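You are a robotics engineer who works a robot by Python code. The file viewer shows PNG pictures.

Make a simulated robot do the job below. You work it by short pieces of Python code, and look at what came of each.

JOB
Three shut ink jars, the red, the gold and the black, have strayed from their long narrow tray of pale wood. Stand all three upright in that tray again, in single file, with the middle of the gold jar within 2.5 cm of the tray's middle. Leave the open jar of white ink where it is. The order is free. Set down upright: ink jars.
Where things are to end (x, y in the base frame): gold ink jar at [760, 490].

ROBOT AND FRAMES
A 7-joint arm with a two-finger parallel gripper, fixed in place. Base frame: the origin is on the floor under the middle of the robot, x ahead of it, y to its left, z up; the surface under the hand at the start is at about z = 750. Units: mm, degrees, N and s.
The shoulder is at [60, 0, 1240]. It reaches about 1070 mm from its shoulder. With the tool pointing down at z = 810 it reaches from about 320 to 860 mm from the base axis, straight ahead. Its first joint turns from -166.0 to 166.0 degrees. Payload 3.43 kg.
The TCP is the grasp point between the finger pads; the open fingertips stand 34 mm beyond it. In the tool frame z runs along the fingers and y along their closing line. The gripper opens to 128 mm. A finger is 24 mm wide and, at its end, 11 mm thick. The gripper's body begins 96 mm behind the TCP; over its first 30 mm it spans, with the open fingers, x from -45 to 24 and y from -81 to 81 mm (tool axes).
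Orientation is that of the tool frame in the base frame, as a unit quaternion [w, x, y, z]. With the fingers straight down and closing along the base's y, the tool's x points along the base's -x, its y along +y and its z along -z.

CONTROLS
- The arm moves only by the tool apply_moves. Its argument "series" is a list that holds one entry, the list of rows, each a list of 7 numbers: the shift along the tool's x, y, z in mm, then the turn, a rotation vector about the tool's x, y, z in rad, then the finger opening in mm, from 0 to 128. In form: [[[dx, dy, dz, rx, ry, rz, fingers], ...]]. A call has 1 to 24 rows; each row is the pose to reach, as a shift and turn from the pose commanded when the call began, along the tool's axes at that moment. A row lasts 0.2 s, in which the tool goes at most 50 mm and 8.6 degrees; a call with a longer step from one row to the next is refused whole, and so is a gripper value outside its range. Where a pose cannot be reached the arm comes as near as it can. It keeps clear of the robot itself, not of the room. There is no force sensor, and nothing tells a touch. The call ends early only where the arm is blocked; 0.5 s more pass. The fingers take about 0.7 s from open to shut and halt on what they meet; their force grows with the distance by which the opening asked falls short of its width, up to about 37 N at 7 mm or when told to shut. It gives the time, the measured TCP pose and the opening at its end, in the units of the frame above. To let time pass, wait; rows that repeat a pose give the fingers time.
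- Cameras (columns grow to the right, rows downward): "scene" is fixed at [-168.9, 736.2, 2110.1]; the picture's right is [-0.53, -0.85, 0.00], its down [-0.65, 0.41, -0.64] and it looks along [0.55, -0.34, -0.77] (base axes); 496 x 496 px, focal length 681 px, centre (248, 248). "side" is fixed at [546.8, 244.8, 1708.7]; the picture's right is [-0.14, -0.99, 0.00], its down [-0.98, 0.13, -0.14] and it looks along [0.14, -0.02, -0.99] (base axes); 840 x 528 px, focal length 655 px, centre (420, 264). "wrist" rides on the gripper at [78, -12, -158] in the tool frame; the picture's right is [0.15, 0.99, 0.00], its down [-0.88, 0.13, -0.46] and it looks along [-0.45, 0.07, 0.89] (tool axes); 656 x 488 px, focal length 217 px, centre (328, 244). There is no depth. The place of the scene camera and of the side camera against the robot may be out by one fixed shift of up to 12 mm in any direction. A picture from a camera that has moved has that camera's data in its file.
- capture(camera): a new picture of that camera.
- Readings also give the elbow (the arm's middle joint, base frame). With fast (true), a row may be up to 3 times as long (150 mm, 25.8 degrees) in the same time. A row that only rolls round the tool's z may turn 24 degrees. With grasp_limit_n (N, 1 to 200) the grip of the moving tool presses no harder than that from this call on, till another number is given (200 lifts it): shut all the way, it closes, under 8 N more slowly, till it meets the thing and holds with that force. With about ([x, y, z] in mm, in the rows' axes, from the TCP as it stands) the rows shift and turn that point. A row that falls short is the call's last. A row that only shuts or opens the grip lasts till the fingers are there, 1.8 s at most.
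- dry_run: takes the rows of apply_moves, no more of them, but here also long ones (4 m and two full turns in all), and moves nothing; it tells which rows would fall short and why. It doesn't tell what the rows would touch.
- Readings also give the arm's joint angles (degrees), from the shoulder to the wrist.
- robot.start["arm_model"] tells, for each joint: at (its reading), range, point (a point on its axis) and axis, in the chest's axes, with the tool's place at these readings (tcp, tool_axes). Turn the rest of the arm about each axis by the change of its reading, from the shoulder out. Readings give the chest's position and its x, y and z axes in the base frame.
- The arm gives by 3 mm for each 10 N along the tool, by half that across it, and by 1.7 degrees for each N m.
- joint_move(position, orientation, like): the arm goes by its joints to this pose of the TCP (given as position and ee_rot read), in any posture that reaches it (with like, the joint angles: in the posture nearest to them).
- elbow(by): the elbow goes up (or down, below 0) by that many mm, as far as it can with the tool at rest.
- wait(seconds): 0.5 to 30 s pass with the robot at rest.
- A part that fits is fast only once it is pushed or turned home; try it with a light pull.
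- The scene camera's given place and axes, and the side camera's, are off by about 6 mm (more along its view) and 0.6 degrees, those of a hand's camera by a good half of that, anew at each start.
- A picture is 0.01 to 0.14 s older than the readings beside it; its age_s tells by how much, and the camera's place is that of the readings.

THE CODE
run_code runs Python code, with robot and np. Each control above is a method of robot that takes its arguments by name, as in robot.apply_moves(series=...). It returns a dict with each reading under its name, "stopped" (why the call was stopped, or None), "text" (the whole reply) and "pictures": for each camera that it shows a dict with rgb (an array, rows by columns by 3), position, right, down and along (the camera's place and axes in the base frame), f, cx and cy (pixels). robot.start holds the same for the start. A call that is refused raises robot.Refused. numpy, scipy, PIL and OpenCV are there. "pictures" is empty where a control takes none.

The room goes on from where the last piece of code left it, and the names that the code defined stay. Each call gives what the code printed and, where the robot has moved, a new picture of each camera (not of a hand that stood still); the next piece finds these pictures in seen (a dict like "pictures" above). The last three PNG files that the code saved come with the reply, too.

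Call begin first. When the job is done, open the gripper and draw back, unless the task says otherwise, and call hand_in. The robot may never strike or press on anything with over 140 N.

Request:
begin()

```text
The code runs in /workdir/runs/start0.
time_s: 0.0
position: [771.5, -19.8, 995.3]
ee_rot: [0.0, 0.0, 1.0, 0.0]
finger_gap: 127.8
joint angles: [35.1, 87.0, -84.5, 72.0, 85.4, -94.3, 36.5]
elbow: [440.0, -219.2, 1222.9]
chest position: [59.8, -0.7, 1239.5]
chest axes: [[1.0, 0.0005, 0.0], [-0.0005, 1.0, 0.0], [0.0, 0.0, 1.0]]
at 0 s; pictures: scene, wrist, side
```

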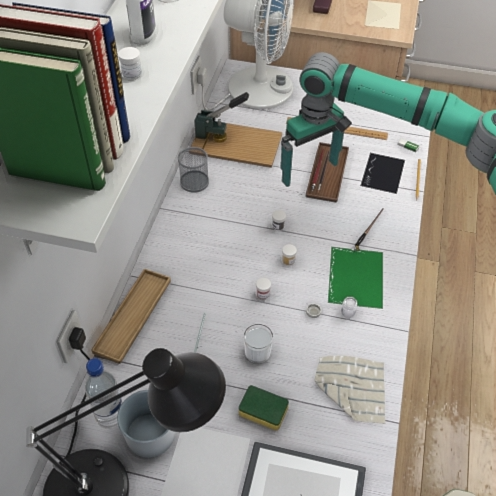

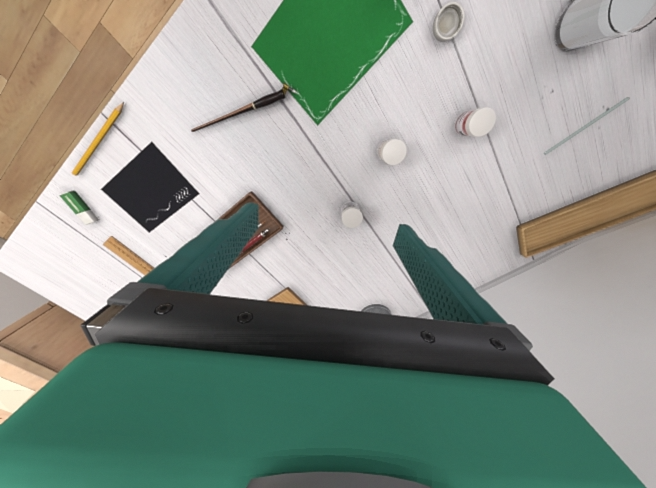

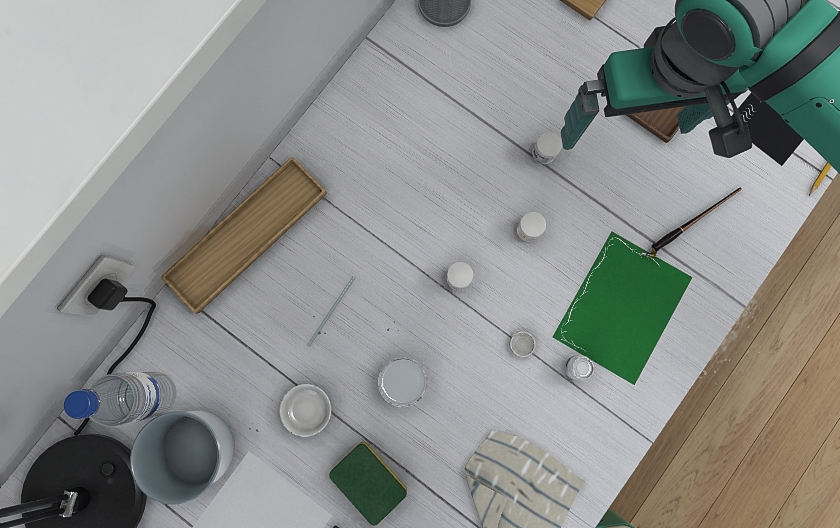

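```python
from PIL import Image
import cv2
print(robot.start.keys())
print(robot.start['text'])
print(robot.start['arm_model'])
for k,p in robot.start['pictures'].items():
    print(k,{a:(b if a!='rgb' else b.shape) for a,b in p.items()})
def crop(p,box,s,name):
    im=Image.fromarray(p['rgb'].astype(np.uint8)).crop(box)
    im=im.resize((im.width*s,im.height*s),Image.BICUBIC); im.save(name)
P0=robot.start['pictures']
crop(P0['scene'],(230,195,380,345),6,'a.png')
crop(P0['side'],(420,110,620,400),4,'b.png')
crop(P0['side'],(140,130,380,350),4,'c.png')
```

```text
dict_keys(['stopped', 'text', 'time_s', 'position', 'ee_rot', 'finger_gap', 'joint angles', 'elbow', 'chest position', 'chest axes', 'pictures', 'arm_model'])
time_s: 0.0
position: [771.5, -19.8, 995.3]
ee_rot: [0.0, 0.0, 1.0, 0.0]
finger_gap: 127.8
joint angles: [35.1, 87.0, -84.5, 72.0, 85.4, -94.3, 36.5]
elbow: [440.0, -219.2, 1222.9]
chest position: [59.8, -0.7, 1239.5]
chest axes: [[1.0, 0.0005, 0.0], [-0.0005, 1.0, 0.0], [0.0, 0.0, 1.0]]
{'at': [35.15, 86.97, -84.5, 71.98, 85.41, -94.29, 36.52], 'range': [[-164.0, 164.0], [-84.0, 124.0], [-147.0, 147.0], [2.0, 147.0], [-164.0, 164.0], [-115.0, 115.0], [-172.0, 172.0]], 'point': [[0.0, 0.0, 100.2], [0.0, 0.0, 0.2], [106.5, -74.9, -6.7], [378.3, -216.9, -18.9], [501.4, -176.1, -12.9], [711.5, -20.6, 6.6], [711.4, -20.6, -63.4]], 'axis': [[0.0, 0.0, -1.0], [-0.5757, -0.8177, 0.0001], [0.8165, -0.5749, -0.0528], [-0.0122, -0.1086, 0.994], [0.8015, 0.5933, 0.0747], [0.595, -0.8037, -0.0001], [-0.0002, 0.0, -1.0]], 'slides': [False, False, False, False, False, False, False], 'tcp': [711.4, -20.6, -244.4], 'tool_axes': [[-1.0, 0.0001, 0.0002], [0.0001, 1.0, 0.0], [-0.0002, 0.0, -1.0]]}
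scene {'position': array([-168.9,  736.2, 2110.1]), 'right': array([-0.5296, -0.8483,  0.    ]), 'down': array([-0.6497,  0.4056, -0.6429]), 'along': array([ 0.5454, -0.3405, -0.7659]), 'f': 681.4, 'cx': 248.0, 'cy': 248.0, 'age_s': 0.107, 'rgb': (496, 496, 3)}
wrist {'position': array([ 693.2,  -32.5, 1153.5]), 'right': array([-1.467e-01,  9.892e-01, -5.000e-04]), 'down': array([0.8809, 0.1308, 0.4548]), 'along': array([ 0.45  ,  0.0662, -0.8906]), 'f': 217.1, 'cx': 328.0, 'cy': 244.0, 'age_s': 0.038, 'rgb': (488, 656, 3)}
side {'position': array([ 546.8,  244.8, 1708.7]), 'right': array([-0.1355, -0.9908,  0.    ]), 'down': array([-0.9807,  0.1341, -0.1424]), 'along': array([ 0.1411, -0.0193, -0.9898]), 'f': 655.0, 'cx': 420.0, 'cy': 264.0, 'age_s': 0.066, 'rgb': (528, 840, 3)}
at 0 s; pictures: a.png, b.png, c.png
```

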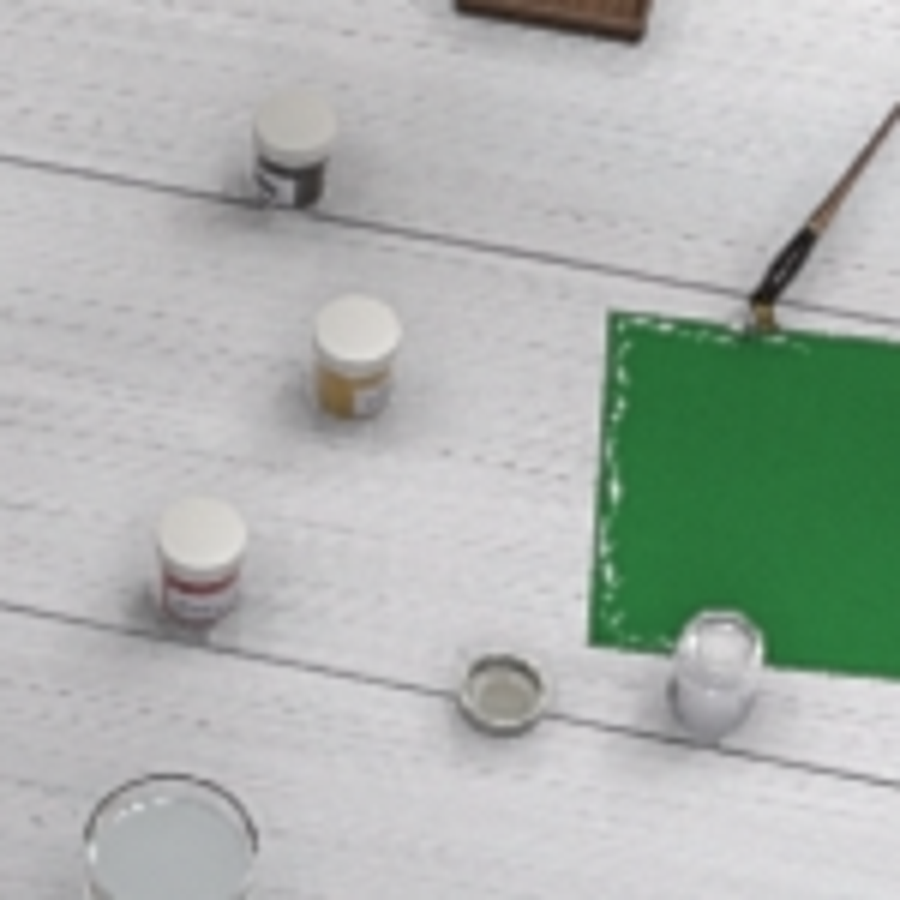

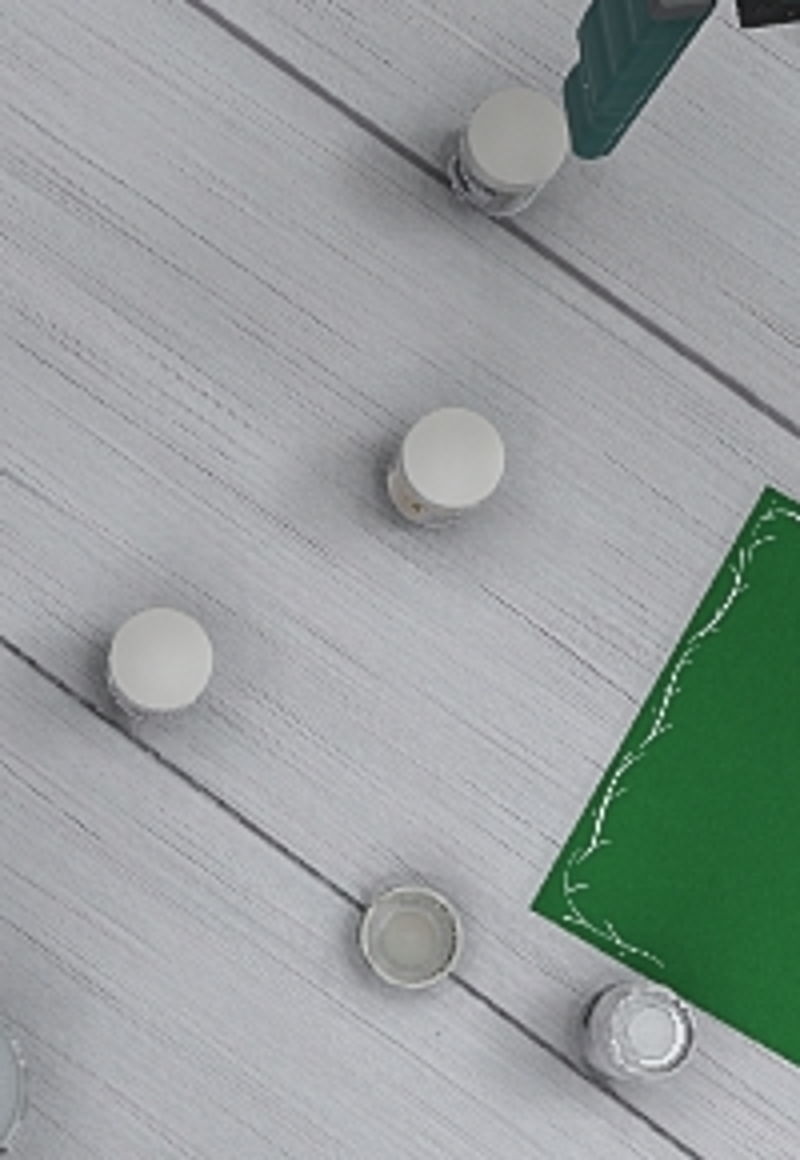

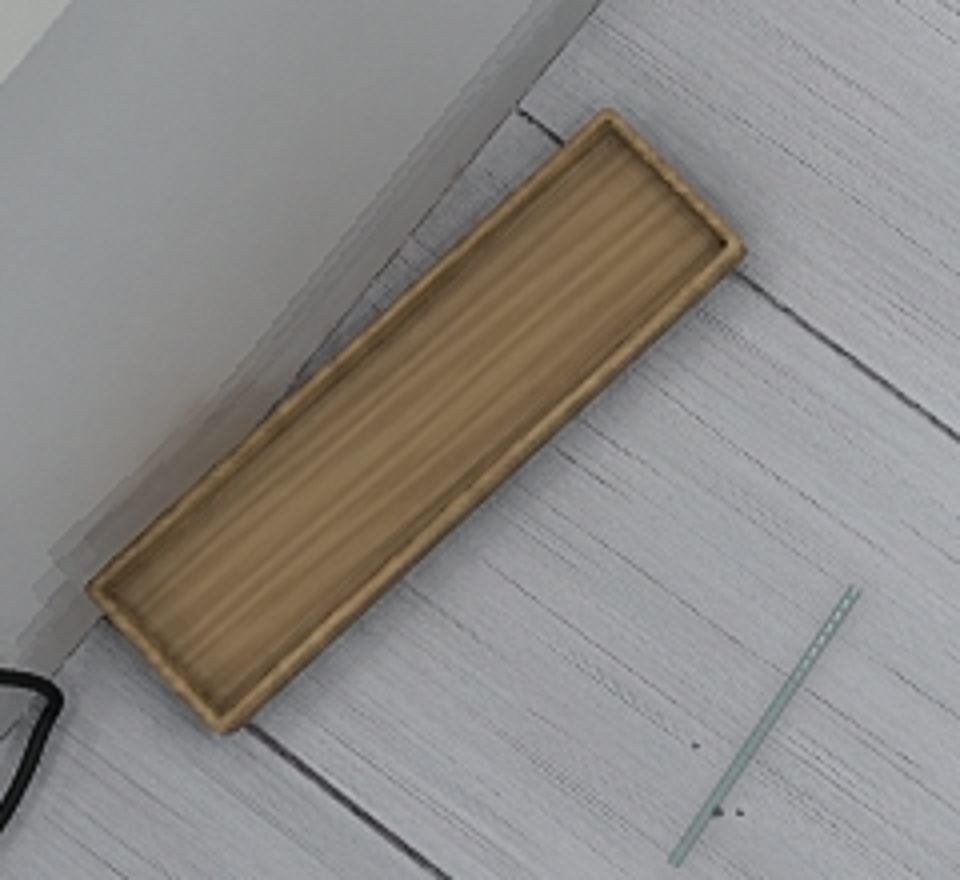

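```python
def ray(p,uv):
    d=p['along']+p['right']*(uv[0]-p['cx'])/p['f']+p['down']*(uv[1]-p['cy'])/p['f']
    return np.array(p['position'],float),d/np.linalg.norm(d)
def onz(p,uv,z):
    o,d=ray(p,uv); return o+d*(z-o[2])/d[2]
def tri(*obs):
    A=np.zeros((3,3));b=np.zeros(3)
    R=[ray(p,uv) for p,uv in obs]
    for o,d in R:
        M=np.eye(3)-np.outer(d,d);A+=M;b+=M@o
    x=np.linalg.solve(A,b)
    return x.round(1),[round(float(np.linalg.norm(np.cross(x-o,d))),1) for o,d in R]
def proj(p,X):
    v=np.array(X,float)-p['position']; z=v@p['along']
    return np.array([p['cx']+p['f']*(v@p['right'])/z,p['cy']+p['f']*(v@p['down'])/z])
sc,sd,wr=P0['scene'],P0['side'],P0['wrist']
J={'black':((230+296/6,195+125/6),(420+516/4,110+137/4),(351.5,216)),
'gold':((230+358/6,195+329/6),(420+454/4,110+457/4),(394,152)),
'red':((230+202/6,195+533/6),(420+161/4,110+659/4),(482,121.5))}
for k,(a,b,c) in J.items():
    print(k,tri((sc,a),(sd,b)),tri((sd,b),(wr,c)),tri((sc,a),(sd,b),(wr,c)))
T=[(140+608/4,130+108/4),(140+747/4,130+250/4),(140+225/4,130+737/4),(140+86/4,130+592/4)]
for t in T: print(onz(sd,t,770))
Ts=[(145,269),(170,278),(120,363),(92,353)]
for a,b in zip(T,Ts): print(tri((sd,a),(sc,b)))
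print('green',tri((sd,(612,232)),(sc,(331.5,247))),tri((sd,(554,337)),(sc,(328,302))),tri((sd,(612,232)),(wr,(318,124))))
print('table edge',[onz(sd,u,750) for u in [(270,157),(395,0),(150,300),(60,420)]])
crop(P0['scene'],(0,150,248,496),3,'a.png')
crop(P0['wrist'],(300,0,656,300),3,'b.png')
```

```text
black (array([830.6,  14. , 777.6]), [0.0, 0.0]) (array([814.1,  23.5, 812.8]), [5.5, 5.5]) (array([817.6,  23.5, 798.6]), [2.5, 7.3, 5.1])
gold (array([714.8,  58. , 782.2]), [1.5, 1.5]) (array([705.1,  63.9, 820.4]), [2.1, 2.1]) (array([706. ,  65.9, 801.8]), [3.8, 6.6, 3.5])
red (array([656.4, 173.8, 785.9]), [1.9, 1.9]) (array([650.2, 173.8, 813.7]), [1.9, 1.9]) (array([649.7, 178.1, 801.8]), [3.9, 5.9, 3.2])
[865.14464273 392.8257795  770.        ]
[804.483754   348.00895126 770.        ]
[651.99926633 553.8290431  770.        ]
[710.94655093 598.96394053 770.        ]
(array([867.2, 393.9, 765. ]), [0.4, 0.4])
(array([808.9, 351.3, 761.7]), [3.1, 3.1])
(array([655.4, 560. , 759.2]), [3.2, 3.2])
(array([714. , 604.3, 759.7]), [1.8, 1.8])
green (array([695.8, -66.3, 734.9]), [2.5, 2.5]) (array([552.6,  49.3, 742.1]), [3.9, 3.9]) (array([684.4, -48.2, 799.4]), [0.6, 0.6])
table edge [array([876.44155283, 428.98854496, 750.        ]), array([1103.61843486,  208.26526945,  750.        ]), array([684.27204833, 625.82097477, 750.        ]), array([529.94502053, 766.61293291, 750.        ])]
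at 0 s; pictures: a.png, b.png
```

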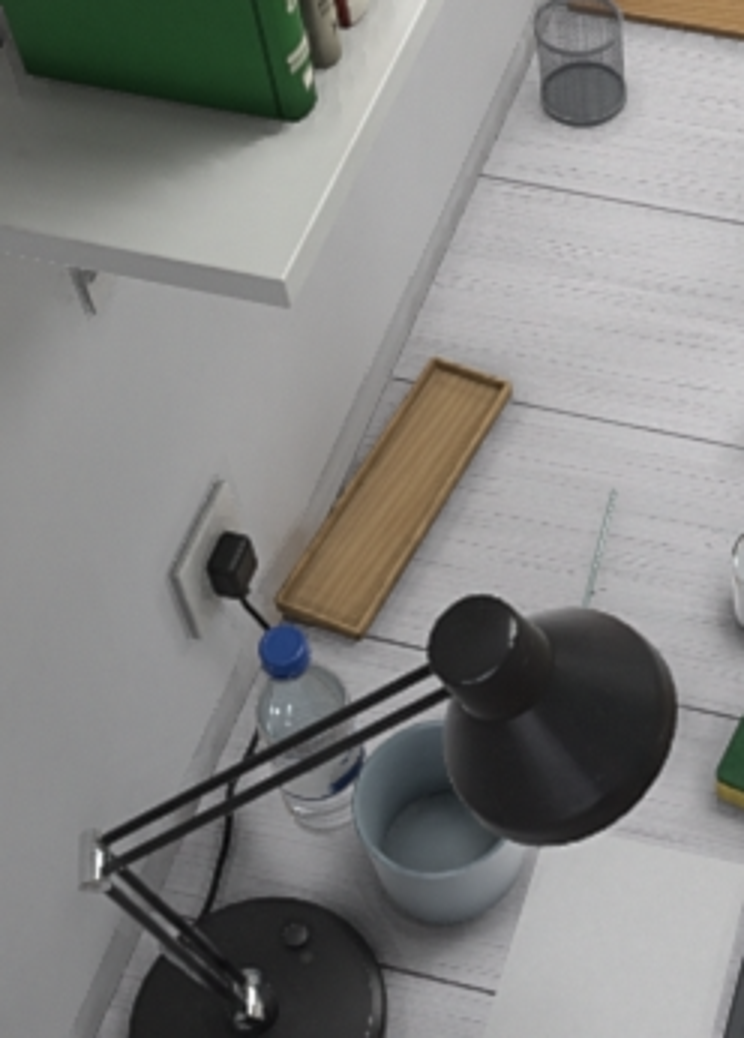

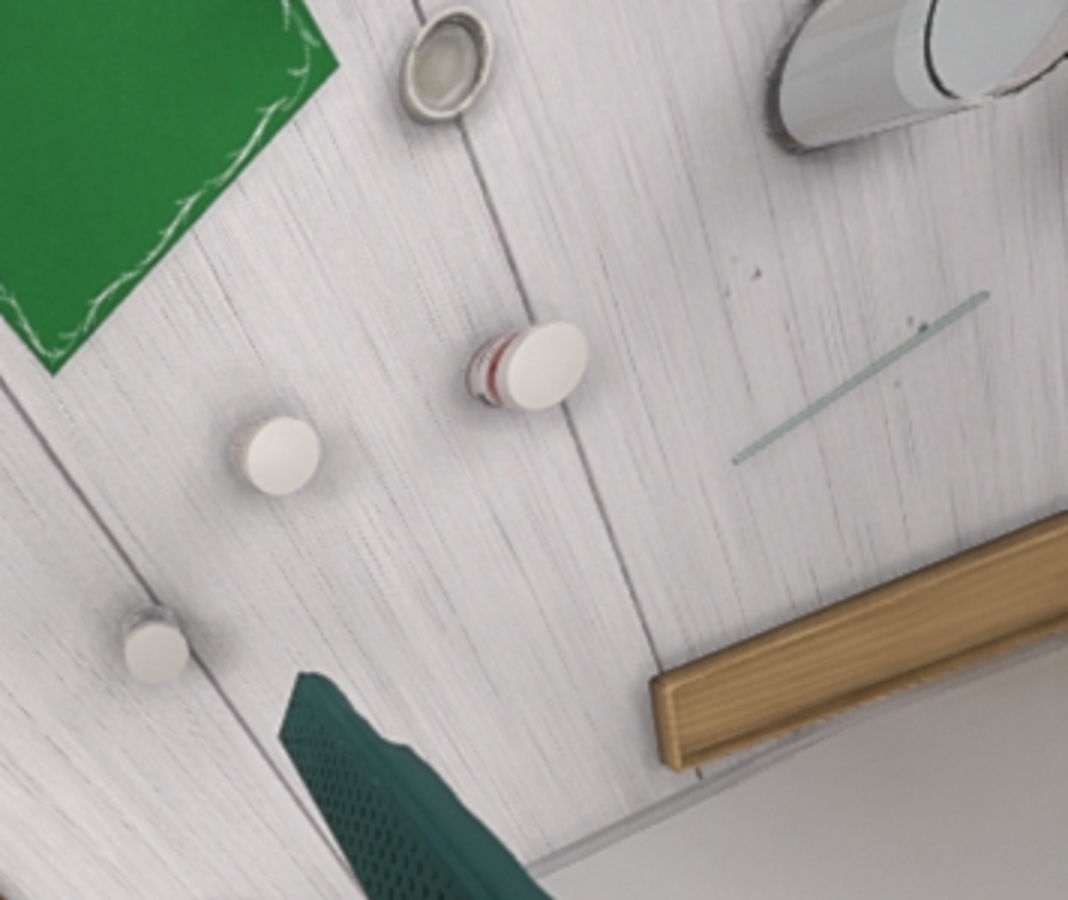

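```python
from scipy.spatial.transform import Rotation as Rot, Slerp
def Rof(az,t):
    a,t=np.radians(az),np.radians(t)
    y=np.array([-np.sin(a),np.cos(a),0]);z=np.array([np.sin(t)*np.cos(a),np.sin(t)*np.sin(a),-np.cos(t)])
    return np.column_stack([np.cross(y,z),y,z])
def q2R(q): return Rot.from_quat([q[1],q[2],q[3],q[0]]).as_matrix()
S={'p':np.array(robot.start['position'],float),'R':q2R(robot.start['ee_rot']),'g':128.,'last':robot.start}
def rowto(p,R,g):
    return [*map(float,S['R'].T@(np.array(p,float)-S['p'])),*map(float,Rot.from_matrix(S['R'].T@R).as_rotvec()),float(g)]
def dry(*poses):
    r=robot.dry_run(series=[[rowto(p,R,S['g']) for p,R in poses]]);print(r['text']);return r
# shelf
o,d1=ray(sd,(0,300));_,d2=ray(sd,(250,0));n=np.cross(d1,d2)
for uv in [(96,243),(200,0)]:
    o2,d=ray(sc,uv);print('shelf',o2+d*((o-o2)@n)/(d@n))
print('socket',tri((sd,(101,255)),(sc,(73,310))),tri((sd,(57,310)),(sc,(57,341))),tri((sd,(105,294)),(sc,(77,337))))
print('bottle',tri((sd,(80,404)),(sc,(95,366))))
print('glass',tri((sd,(402,381)),(sc,(258,338))))
for z in (1000,1100,1200,1300): print('lamp',z,onz(sc,(187,392),z),onz(sc,(160,363),z))
print('lamp base',onz(sd,(72,503),790),onz(sc,(85,483),790))
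for t in (0,15,25,35):
    print('tilt',t)
    dry(((700,300,950),Rof(37,t)),((760,490,900),Rof(37,t)),((760,490,795),Rof(37,t)),((805,430,795),Rof(37,t)),((715,550,795),Rof(37,t)))
```

```text
shelf [ 529.58504334  574.98866483 1314.54359374]
shelf [1595.57359713 -186.48671903  964.37193172]
socket (array([723., 612., 926.]), [1.9, 1.9]) (array([664.4, 668.4, 929.4]), [3.9, 3.9]) (array([681.1, 627.6, 889.7]), [2.3, 2.3])
bottle (array([550. , 630. , 963.1]), [2.9, 2.9])
glass (array([521.4, 275.4, 807.1]), [2.8, 2.8])
lamp 1000 [ 391.8470544   516.03787895 1000.        ] [ 471.13957701  529.90734899 1000.        ]
lamp 1100 [ 341.33385249  535.87051755 1100.        ] [ 413.48354809  548.49059834 1100.        ]
lamp 1200 [ 290.82065058  555.70315614 1200.        ] [ 355.82751918  567.07384768 1200.        ]
lamp 1300 [ 240.30744867  575.53579474 1300.        ] [ 298.17149026  585.65709703 1300.        ]
lamp base [419.14676125 735.15760567 790.        ] [429.94363699 739.28405174 790.        ]
tilt 0
would fall short: row 2, 3, 4, 5 (row 2: the arm is stretched; short by 42.0 mm and 0.0 degrees; no clear posture reaches the last pose from here; it does with the tool turned by [18.0, -24.0, 0.0] degrees about the base axes)
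tilt 15
every row is in reach
tilt 25
every row is in reach
tilt 35
every row is in reach
at 0 s; pictures: scene, wrist, side
```

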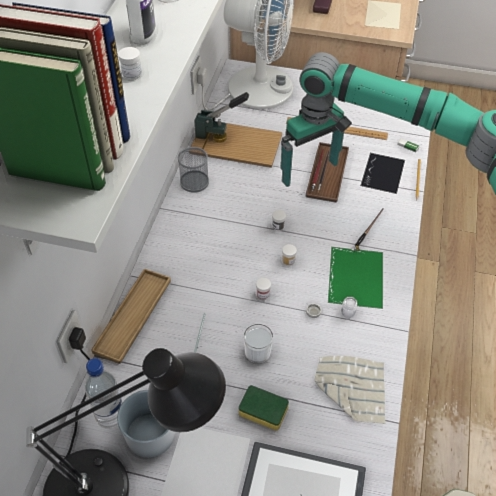

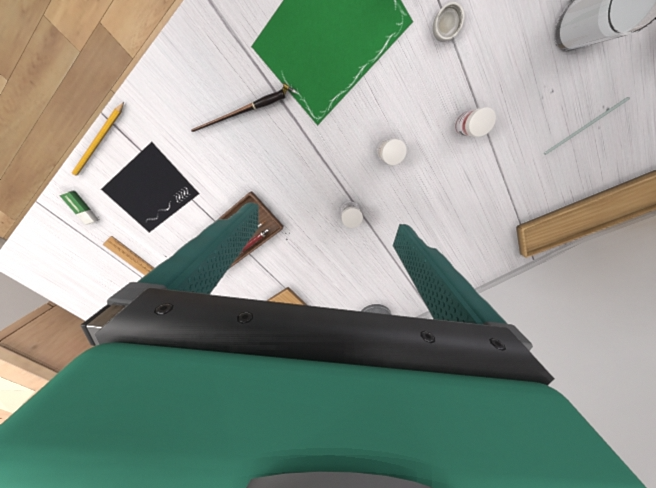

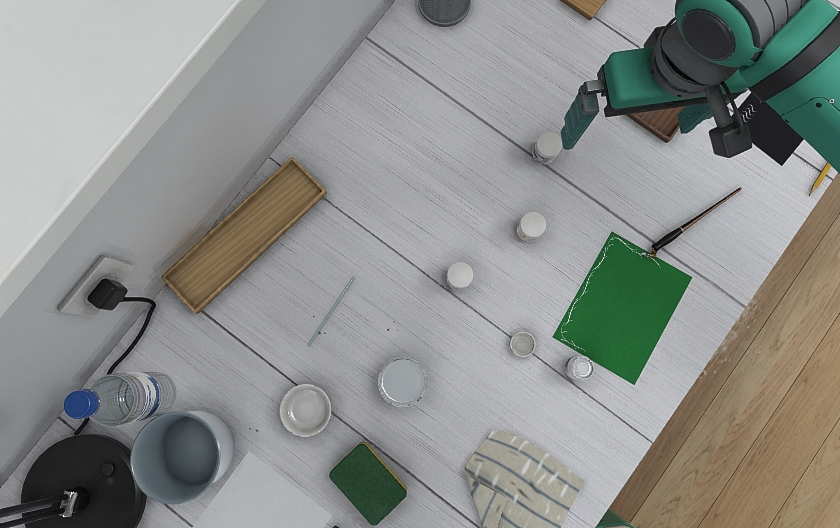

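```python
views=[]
def go(p,R=None,g=None,v=30,w=6,hold=0,show=True,**kw):
    p=np.array(p,float);R=S['R'] if R is None else R;g=S['g'] if g is None else g
    p0,R0=S['p'].copy(),S['R'].copy()
    rv=Rot.from_matrix(R0.T@R).as_rotvec()
    L=np.linalg.norm(p-p0);A=np.degrees(np.linalg.norm(rv))
    n=int(max(1,np.ceil(1.5*max(L/v,A/w))))
    s=np.arange(1,n+1)/n; s=s*s*(3-2*s)
    poses=[(p0+(p-p0)*a,R0@Rot.from_rotvec(rv*a).as_matrix()) for a in s]+[(p,R)]*hold
    for i in range(0,len(poses),24):
        ch=poses[i:i+24]
        r=robot.apply_moves(series=[[rowto(a,b,g) for a,b in ch]],**kw)
        S['last']=r
        if r['stopped']:
            print('STOPPED',r['text']);S['p']=np.array(r['position'],float);S['R']=q2R(r['ee_rot']);S['g']=g
            raise RuntimeError('stopped')
        S['p'],S['R']=ch[-1];S['g']=g
    e=np.array(r['position'])-S['p'];ea=np.degrees(Rot.from_matrix(S['R'].T@q2R(r['ee_rot'])).as_rotvec())
    if show: print('t',r['time_s'],'pos',r['position'],'err',e.round(1),ea.round(2),'gap',r['finger_gap'],'elbow',r['elbow'],'q',r['joint angles'])
    return r
def snap(name=None,cam='wrist'):
    r=robot.capture(camera=cam);p=r['pictures'][cam];p['tcp']=np.array(r.get('position',S['p']));p['R']=q2R(r['ee_rot']) if 'ee_rot' in r else S['R']
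    views.append(p)
    if name: Image.fromarray(p['rgb'].astype(np.uint8)).resize((p['rgb'].shape[1]*2,p['rgb'].shape[0]*2),Image.BICUBIC).save(name)
    return p
go((700,20,920),Rof(10,20));snap('a.png')
go((700,150,900),Rof(25,30));snap('b.png')
```

```text
t 1.7 pos [697.9, 20.8, 917.7] err [-2.1  0.8 -2.3] [ 0.01 -0.22 -0.14] gap 127.8 elbow [368.4, -293.5, 1149.1] q [49.2, 78.1, -91.6, 106.0, 63.2, -78.0, 48.0]
t 3.6 pos [698.2, 150.4, 898.0] err [-1.8  0.4 -2. ] [ 0.12 -0.01 -0.03] gap 127.8 elbow [400.3, -244.8, 1123.2] q [41.1, 74.5, -94.1, 108.2, 52.9, -69.4, 46.1]
at 4 s; pictures: scene, wrist, side, a.png, b.png
```

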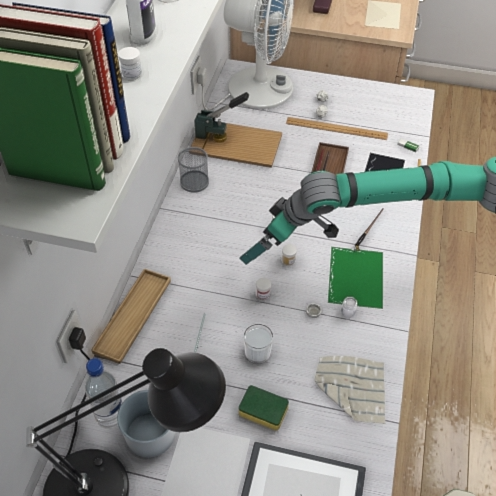

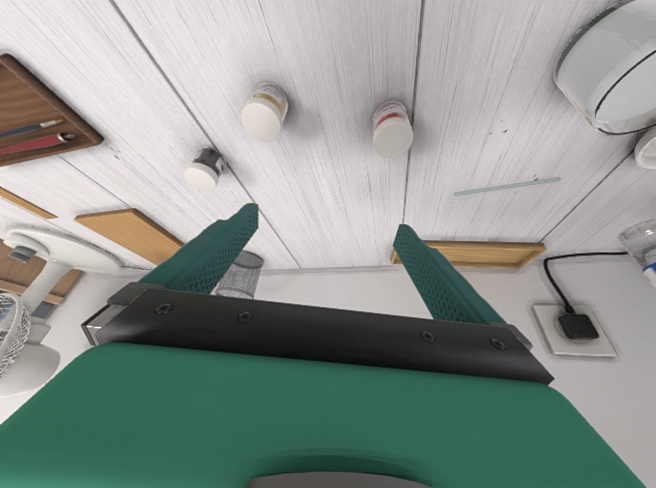

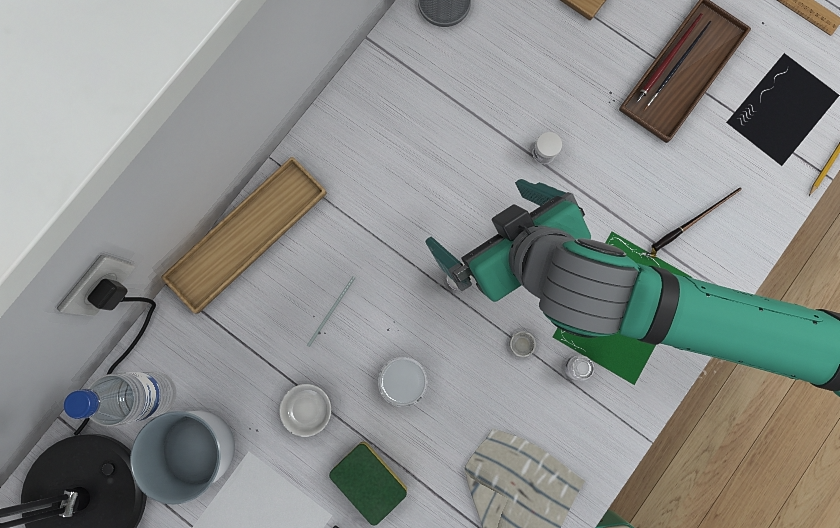

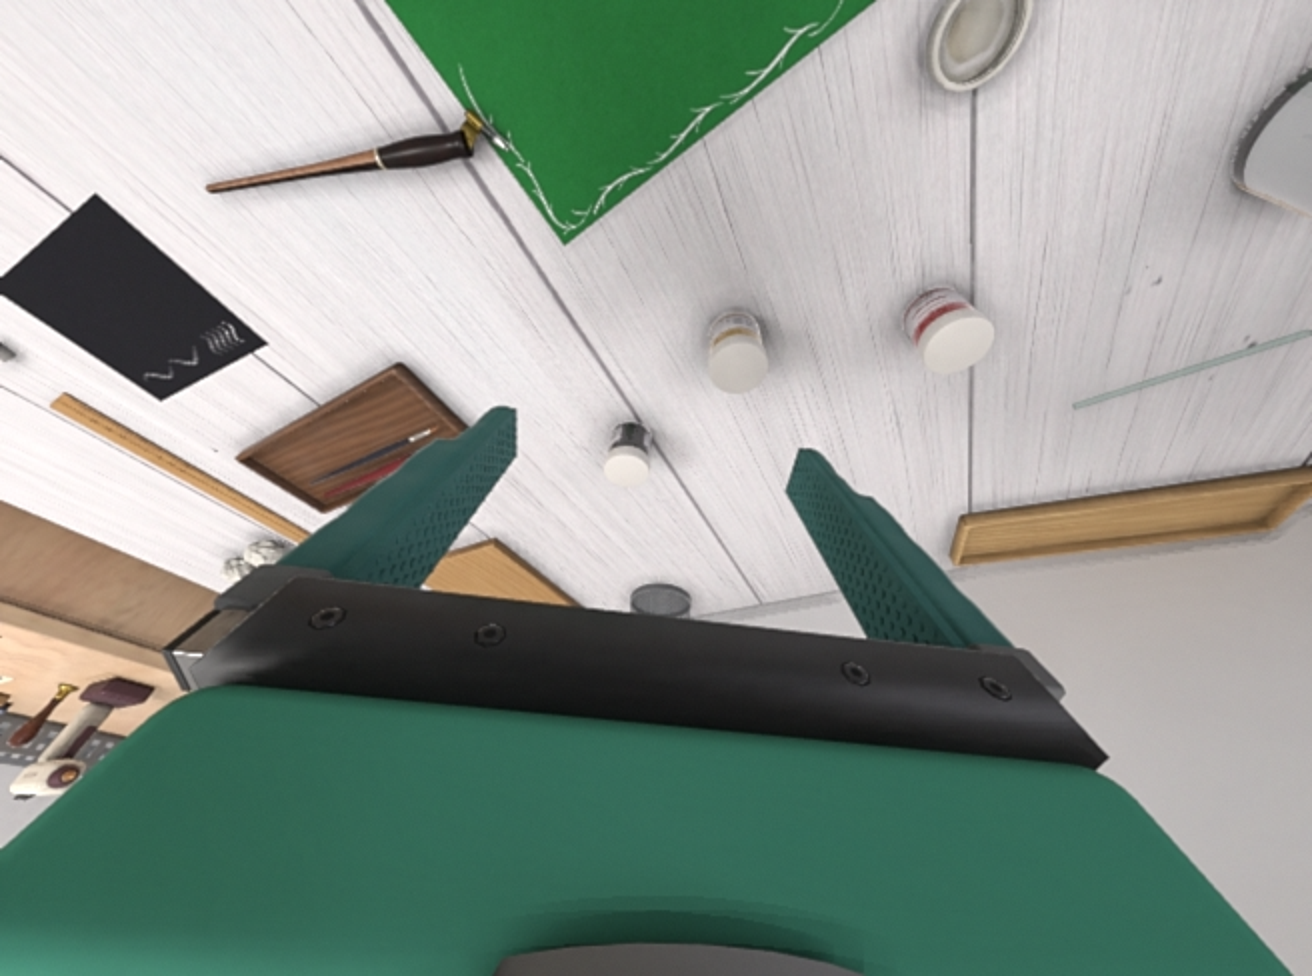

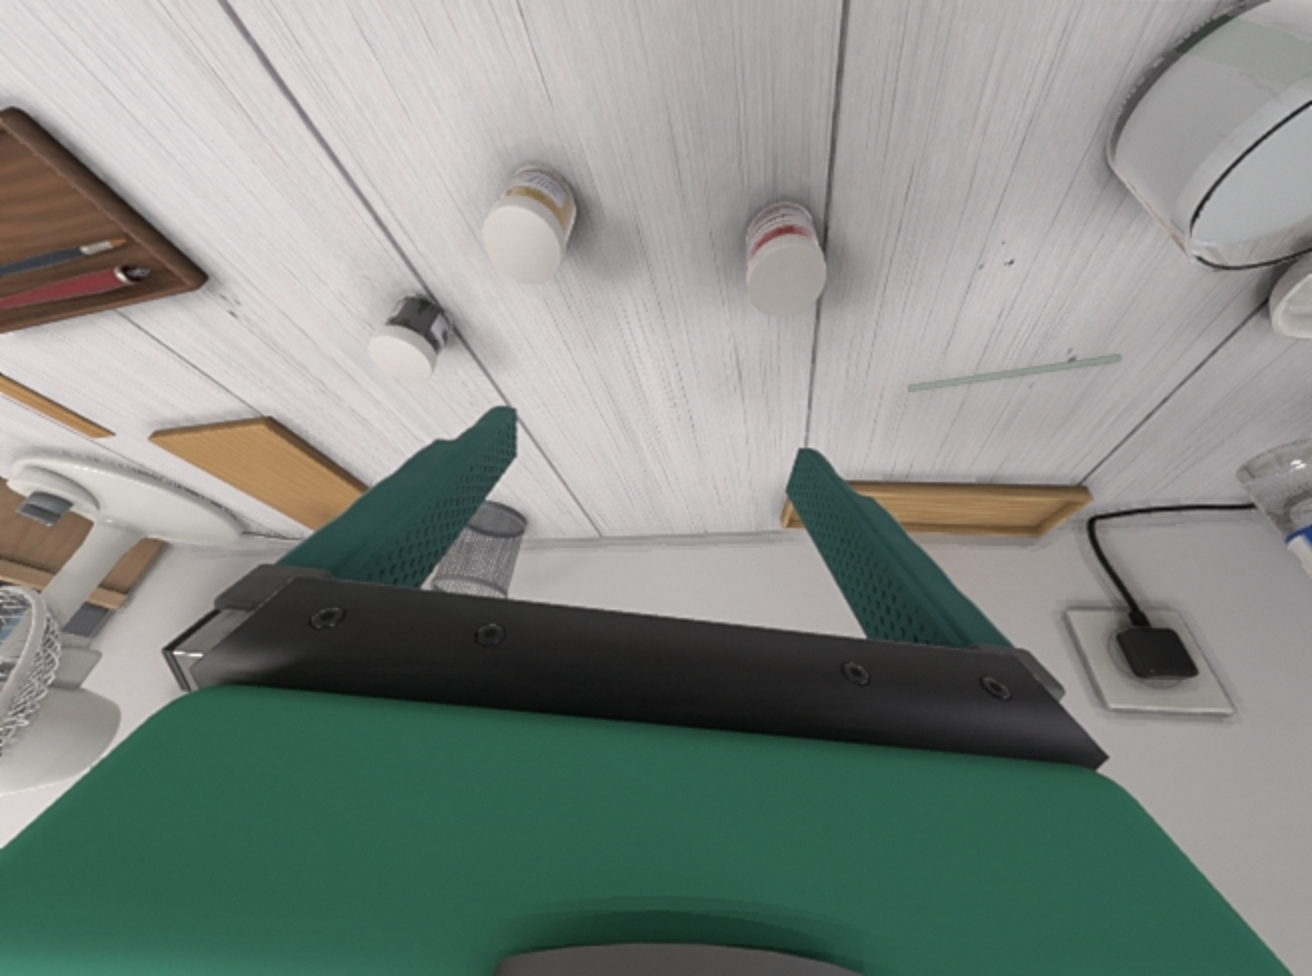

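```python
v0,v1=views[0],views[1]
JW={'black':((351.5,216),(626/2,465/2),(402/2,353/2)),'gold':((394,152),(738/2,363/2),(523/2,243/2)),'red':((482,121.5),(957/2,345/2),(786/2,279/2))}
for k,(a,b,c) in JW.items(): print(k,tri((wr,a),(v0,b),(v1,c)),tri((v0,b),(v1,c)))
print('green',tri((wr,(318,124)),(v0,(565/2,244/2))))
print('rod',tri((wr,(545,154)),(v0,(1074/2,406/2)),(v1,(909/2,388/2))))
go((730,340,900),Rof(37,20));snap('a.png')
go((710,430,890),Rof(42,30));snap('b.png')
```

```text
black (array([815.2,  27.6, 792.3]), [0.6, 0.9, 0.4]) (array([814.3,  28. , 793.2]), [0.6, 0.6])
gold (array([703.3,  70.4, 793.9]), [0.7, 0.8, 0.7]) (array([701.3,  69.8, 796.8]), [0.3, 0.3])
red (array([646.1, 181.8, 798. ]), [0.7, 0.8, 1.4]) (array([644.6, 178.8, 802. ]), [0.9, 0.9])
green (array([683. , -49.6, 760.1]), [0.7, 0.7])
rod (array([670.3, 337. , 753.7]), [0.8, 0.7, 1.4])
t 5.9 pos [729.1, 340.1, 901.8] err [-0.9  0.1  1.8] [-0.12 -0.07 -0.18] gap 127.8 elbow [483.2, -57.5, 1151.9] q [13.1, 78.3, -89.4, 81.8, 67.5, -72.0, 33.5]
t 7.3 pos [709.5, 429.2, 891.0] err [-0.5 -0.8  1. ] [0.16 0.26 0.14] gap 127.8 elbow [481.0, -17.0, 1129.9] q [7.8, 75.1, -89.6, 83.1, 57.2, -64.3, 38.0]
at 7 s; pictures: scene, wrist, side, a.png, b.png
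```

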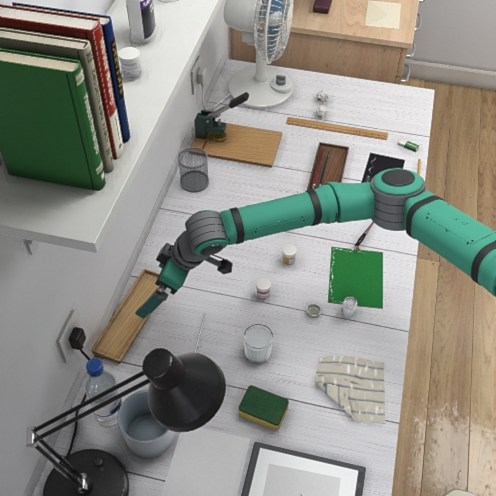

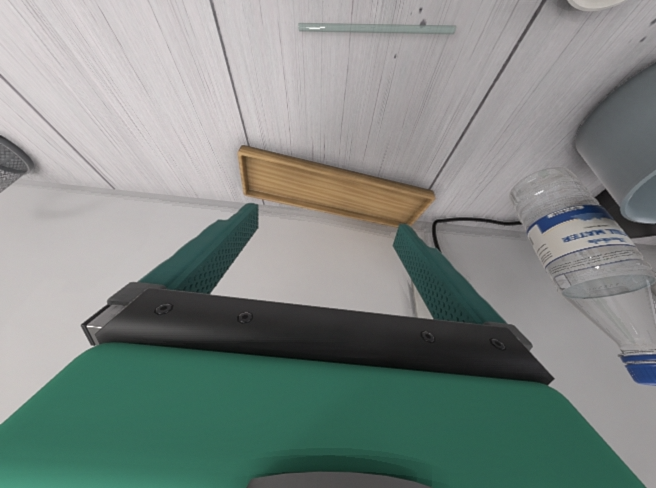

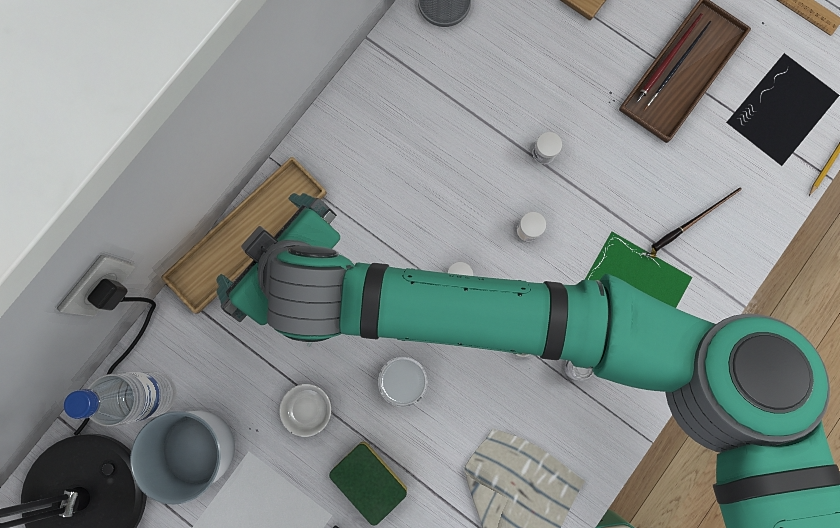

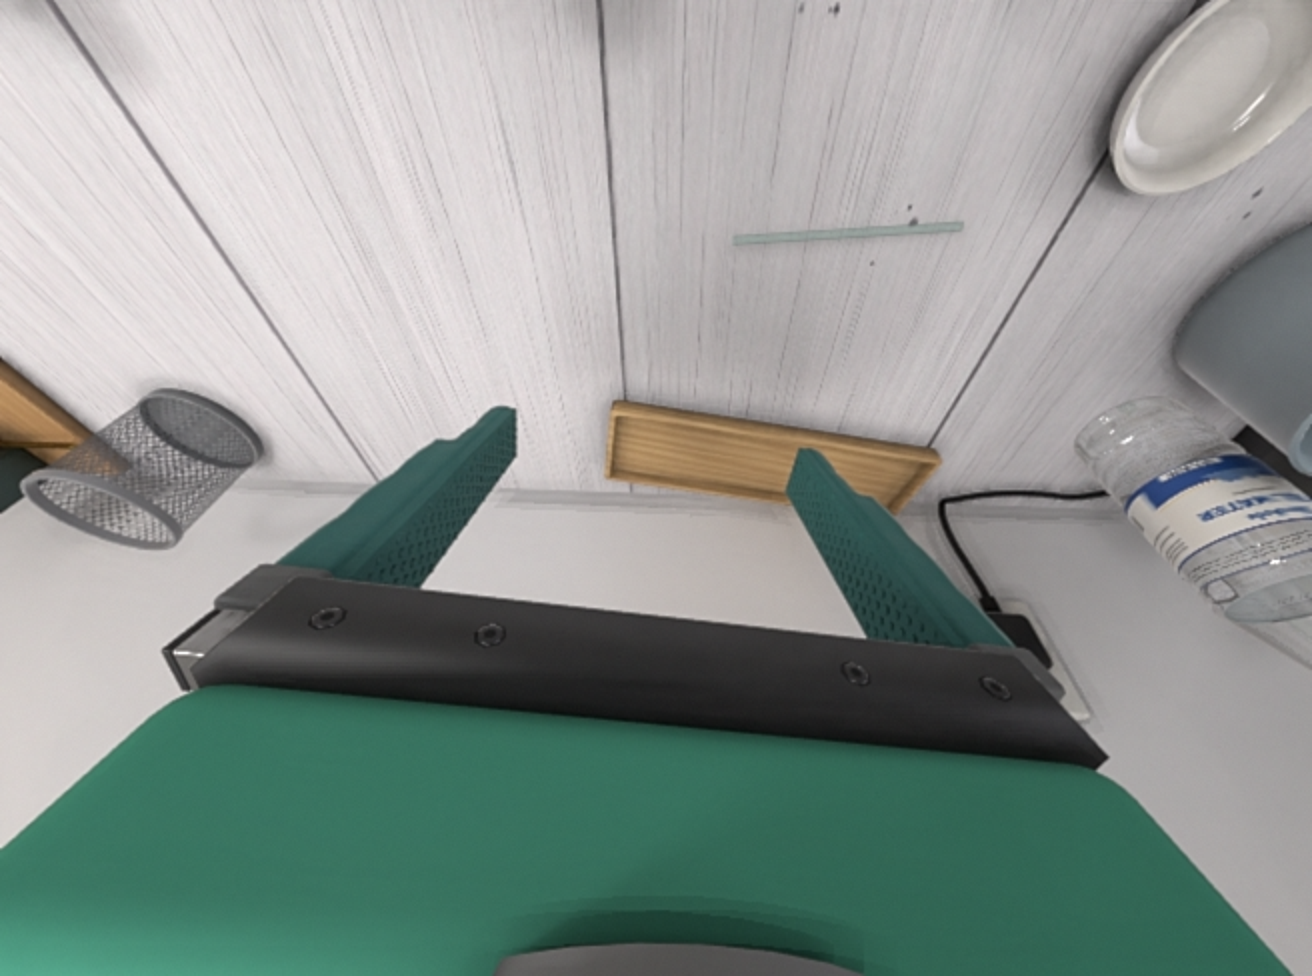

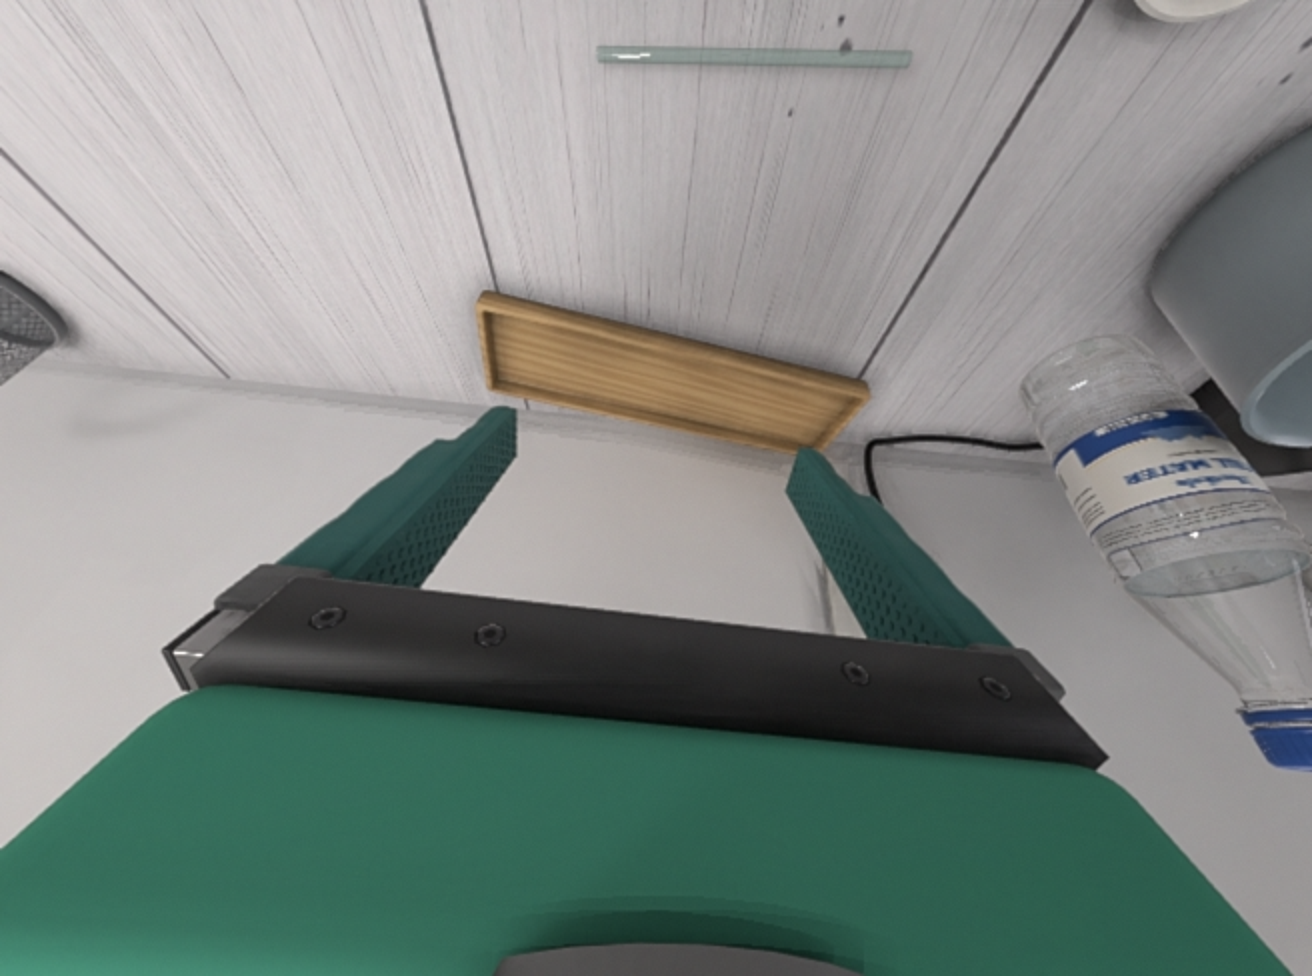

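```python
from scipy.optimize import least_squares
v2,v3=views[2],views[3]
wr['tcp']=np.array(robot.start['position']);wr['R']=q2R(robot.start['ee_rot'])
C={'sc':sc,'sd':sd,'wr':wr,'v0':v0,'v1':v1,'v2':v2,'v3':v3}
h=lambda a,b:(a/2,b/2)
w3=lambda a,b:(300+a/3,b/3)
s1=lambda a,b:(140+a/4,130+b/4)
s2=lambda a,b:(420+a/4,110+b/4)
c6=lambda a,b:(230+a/6,195+b/6)
c3=lambda a,b:(a/3,150+b/3)
F={'A':dict(sd=s1(717,812),wr=w3(922,327),v0=h(1251,343),v1=h(1071,358),v2=h(913,221),v3=h(846,46)),
'B':dict(sd=s1(740,813),v2=h(909,207),v3=h(841,20),wr=w3(910,320)),
'C':dict(sd=s1(695,745),v2=h(872,263),v3=h(790,113),wr=w3(897,384)),
'D':dict(sd=(388.5,330),wr=w3(757,273),v0=h(1158,281),v1=h(1010,262),v2=h(835,9)),
'r1':dict(sd=s1(854,588),wr=w3(734,462),v0=h(1074,406),v1=h(909,388),v2=h(734,241),v3=h(598,54),sc=c3(613,490)),
'r2':dict(sd=s1(675,864),wr=w3(988,294),v1=h(1120,358),v2=h(962,227),v3=h(911,59)),
'g1':dict(sd=s2(767,487),wr=w3(53,376),v0=h(565,244),sc=c6(609,311)),
'g2':dict(sd=s2(531,909),wr=w3(339,65),sc=c6(588,645)),
'seam':dict(sd=s1(519,110),wr=w3(701,779),v2=h(632,493),v3=h(528,410),sc=c3(393,378)),
'black':dict(sc=c6(296,125),sd=s2(516,137),wr=w3(156,652),v0=h(626,465),v1=h(402,353)),
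'gold':dict(sc=c6(358,329),sd=s2(454,457),wr=w3(283,456),v0=h(738,363),v1=h(523,243)),
'red':dict(sc=c6(202,533),sd=s2(161,659),wr=w3(546,365),v0=h(957,345),v1=h(786,279)),
'T0':dict(sd=s1(608,108),sc=c3(435,358),wr=w3(675,772),v0=h(953,565),v2=h(606,478),v3=h(488,390)),
'T1':dict(sd=s1(747,250),sc=c3(513,383),wr=w3(664,681),v0=h(962,521),v2=h(611,408),v3=h(477,303)),
'T2':dict(sd=s1(225,737),sc=c3(360,630),v1=h(1093,497),v2=h(942,460),v3=h(870,393)),
'T3':dict(sd=s1(86,592),sc=c3(276,603),v1=h(1047,537)),
}
def corr(p,kind,x):
    q=dict(p)
    M=np.column_stack([p['right'],p['down'],p['along']])
    q['position']=p['position']+M@x[:3]
    M2=M@Rot.from_rotvec(np.radians(x[3:6])).as_matrix()
    q['right'],q['down'],q['along']=M2.T
    return q
def solve(F,C,usek=False):
    names=list(F)
    X0=np.array([tri(*[(C[c],uv) for c,uv in F[n].items()])[0] for n in names])
    def res(x):
        cam={'sc':x[0:6],'sd':x[6:12]};wx=x[12:18];k=x[18];X=x[19:].reshape(-1,3);r=[]
        CC={c:corr(C[c],c,cam.get(c,wx)) for c in C}
        for n,P in zip(names,X):
            for c,uv in F[n].items():
                u=proj(CC[c],P)
                if c not in cam:
                    d=(u-[328,244])/217.1;u=np.array([328,244])+217.1*d*(1+k*(d@d))
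                r+=list((u-uv)/(0.6 if n[0]!='T' else 1.0))
        r+=list(x[0:3]/9)+list(x[3:6]/.5)+list(x[6:9]/9)+list(x[9:12]/.5)+list(x[12:15]/2.5)+list(x[15:18]/.3)+[k/(0.05 if usek else 1e-5)]
        tz=[P[2] for n,P in zip(names,X) if n in('A','B','C','D','g1','g2','seam')]
        r+=list((np.array(tz)-np.mean(tz))/0.5)
        return np.array(r)
    s=least_squares(res,np.r_[np.zeros(19),X0.ravel()],loss='soft_l1')
    print('cost',s.cost,len(s.fun));print(s.x[:18].reshape(3,6).round(2),s.x[18])
    X=dict(zip(names,s.x[19:].reshape(-1,3)))
    for n in names: print(n,X[n].round(1))
    return s.x,X
x1,X1=solve(F,C,True)
x0,X=solve(F,C,False)
print(np.mean([X['T%d'%i] for i in range(4)],0))
```

```text
cost 27.458811903638654 182
[[ 3.39  2.86  0.65 -0.19 -0.33 -0.72]
 [-4.9   5.85  9.91 -0.11 -0.49  0.14]
 [ 2.41 -1.44  5.88 -0.04  0.19  0.02]] 0.004599927288717106
A [598.2 397.5 748.5]
B [596.8 389.7 748.5]
C [623.2 402.7 748.6]
D [589.8 298.8 748.6]
r1 [671.8 338.1 751.1]
r2 [581.4 415.1 752.6]
g1 [686.5 -45.9 748.6]
g2 [545.6  65.2 748.6]
seam [868.5 442.1 748.6]
black [819.   32.5 786.1]
gold [705.1  74.6 790.3]
red [648.5 186.8 791.3]
T0 [859.9 405.8 762.3]
T1 [800.8 362.1 761.5]
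T2 [649.3 567.2 762.7]
T3 [704.2 611.7 766.4]
cost 30.003425877608915 182
[[ 3.17  3.2  -0.14 -0.18 -0.37 -0.78]
 [-5.47  6.03  9.23 -0.08 -0.52  0.04]
 [ 3.7  -1.51  7.06 -0.18  0.1  -0.02]] 1.103103751052777e-07
A [598.1 398.6 748.7]
B [596.7 390.8 748.7]
C [623.2 403.8 748.7]
D [589.9 299.7 748.8]
r1 [672.1 339.4 750.7]
r2 [581.4 415.9 753.3]
g1 [687.5 -44.8 748.8]
g2 [546.4  66.  748.7]
seam [868.9 443.6 748.7]
black [820.2  33.6 785.6]
gold [706.1  75.7 789.4]
red [649.1 187.9 790.7]
T0 [860.7 407.4 761.9]
T1 [801.5 363.6 760.9]
T2 [649.4 568.5 762.7]
T3 [704.1 613.1 766.6]
[753.90993861 488.12702877 763.02023836]
at 7 s; pictures: none, as the robot has not moved
```

```python
def cw(p,x=None): return corr(p,'w',(x1 if x is None else x)[12:18])
def tool2w(p,v): return p['tcp']+p['R']@np.array(v,float)
for nm,x in (('raw',np.zeros(19)),('x1',x1),('x0',x0)):
    print(nm,[ (proj(cw(v3,x),tool2w(v3,(a,b,34)))*2).round(0).tolist() for b in(-64,64) for a in (12,-12)])
csd=corr(sd,0,x1[6:12]);csc=corr(sc,0,x1[0:6])
print('socket corners',tri((cw(v1),h(1234,715)),(csd,(57,310)),(csc,(57,341))),tri((cw(v1),h(1106,712)),(csd,(101,255)),(csc,(73,310))))
print('plug',tri((cw(v1),h(1157,655)),(csd,(109,294)),(csc,(79,337))))
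print('bottle',tri((csd,(80,404)),(csc,(95,366))))
print('glass',tri((csd,(402,381)),(csc,(258,338))))
crop(v3,(220,130,460,260),5,'a.png')
crop(v1,(170,70,430,200),5,'b.png')
```

```text
raw [[525.0, 410.0], [524.0, 458.0], [795.0, 448.0], [781.0, 492.0]]
x1 [[514.0, 411.0], [514.0, 460.0], [792.0, 450.0], [778.0, 495.0]]
x0 [[511.0, 409.0], [511.0, 459.0], [791.0, 449.0], [777.0, 494.0]]
socket corners (array([657.8, 677.9, 922.6]), [2.2, 0.5, 2.2]) (array([716.9, 621.1, 922.2]), [1.1, 0.3, 1.1])
plug (array([673.9, 633.3, 881.7]), [1.6, 1.1, 0.6])
bottle (array([544.3, 638. , 958.9]), [0.1, 0.1])
glass (array([515.8, 285.9, 809.7]), [0.3, 0.3])
at 7 s; pictures: a.png, b.png
```

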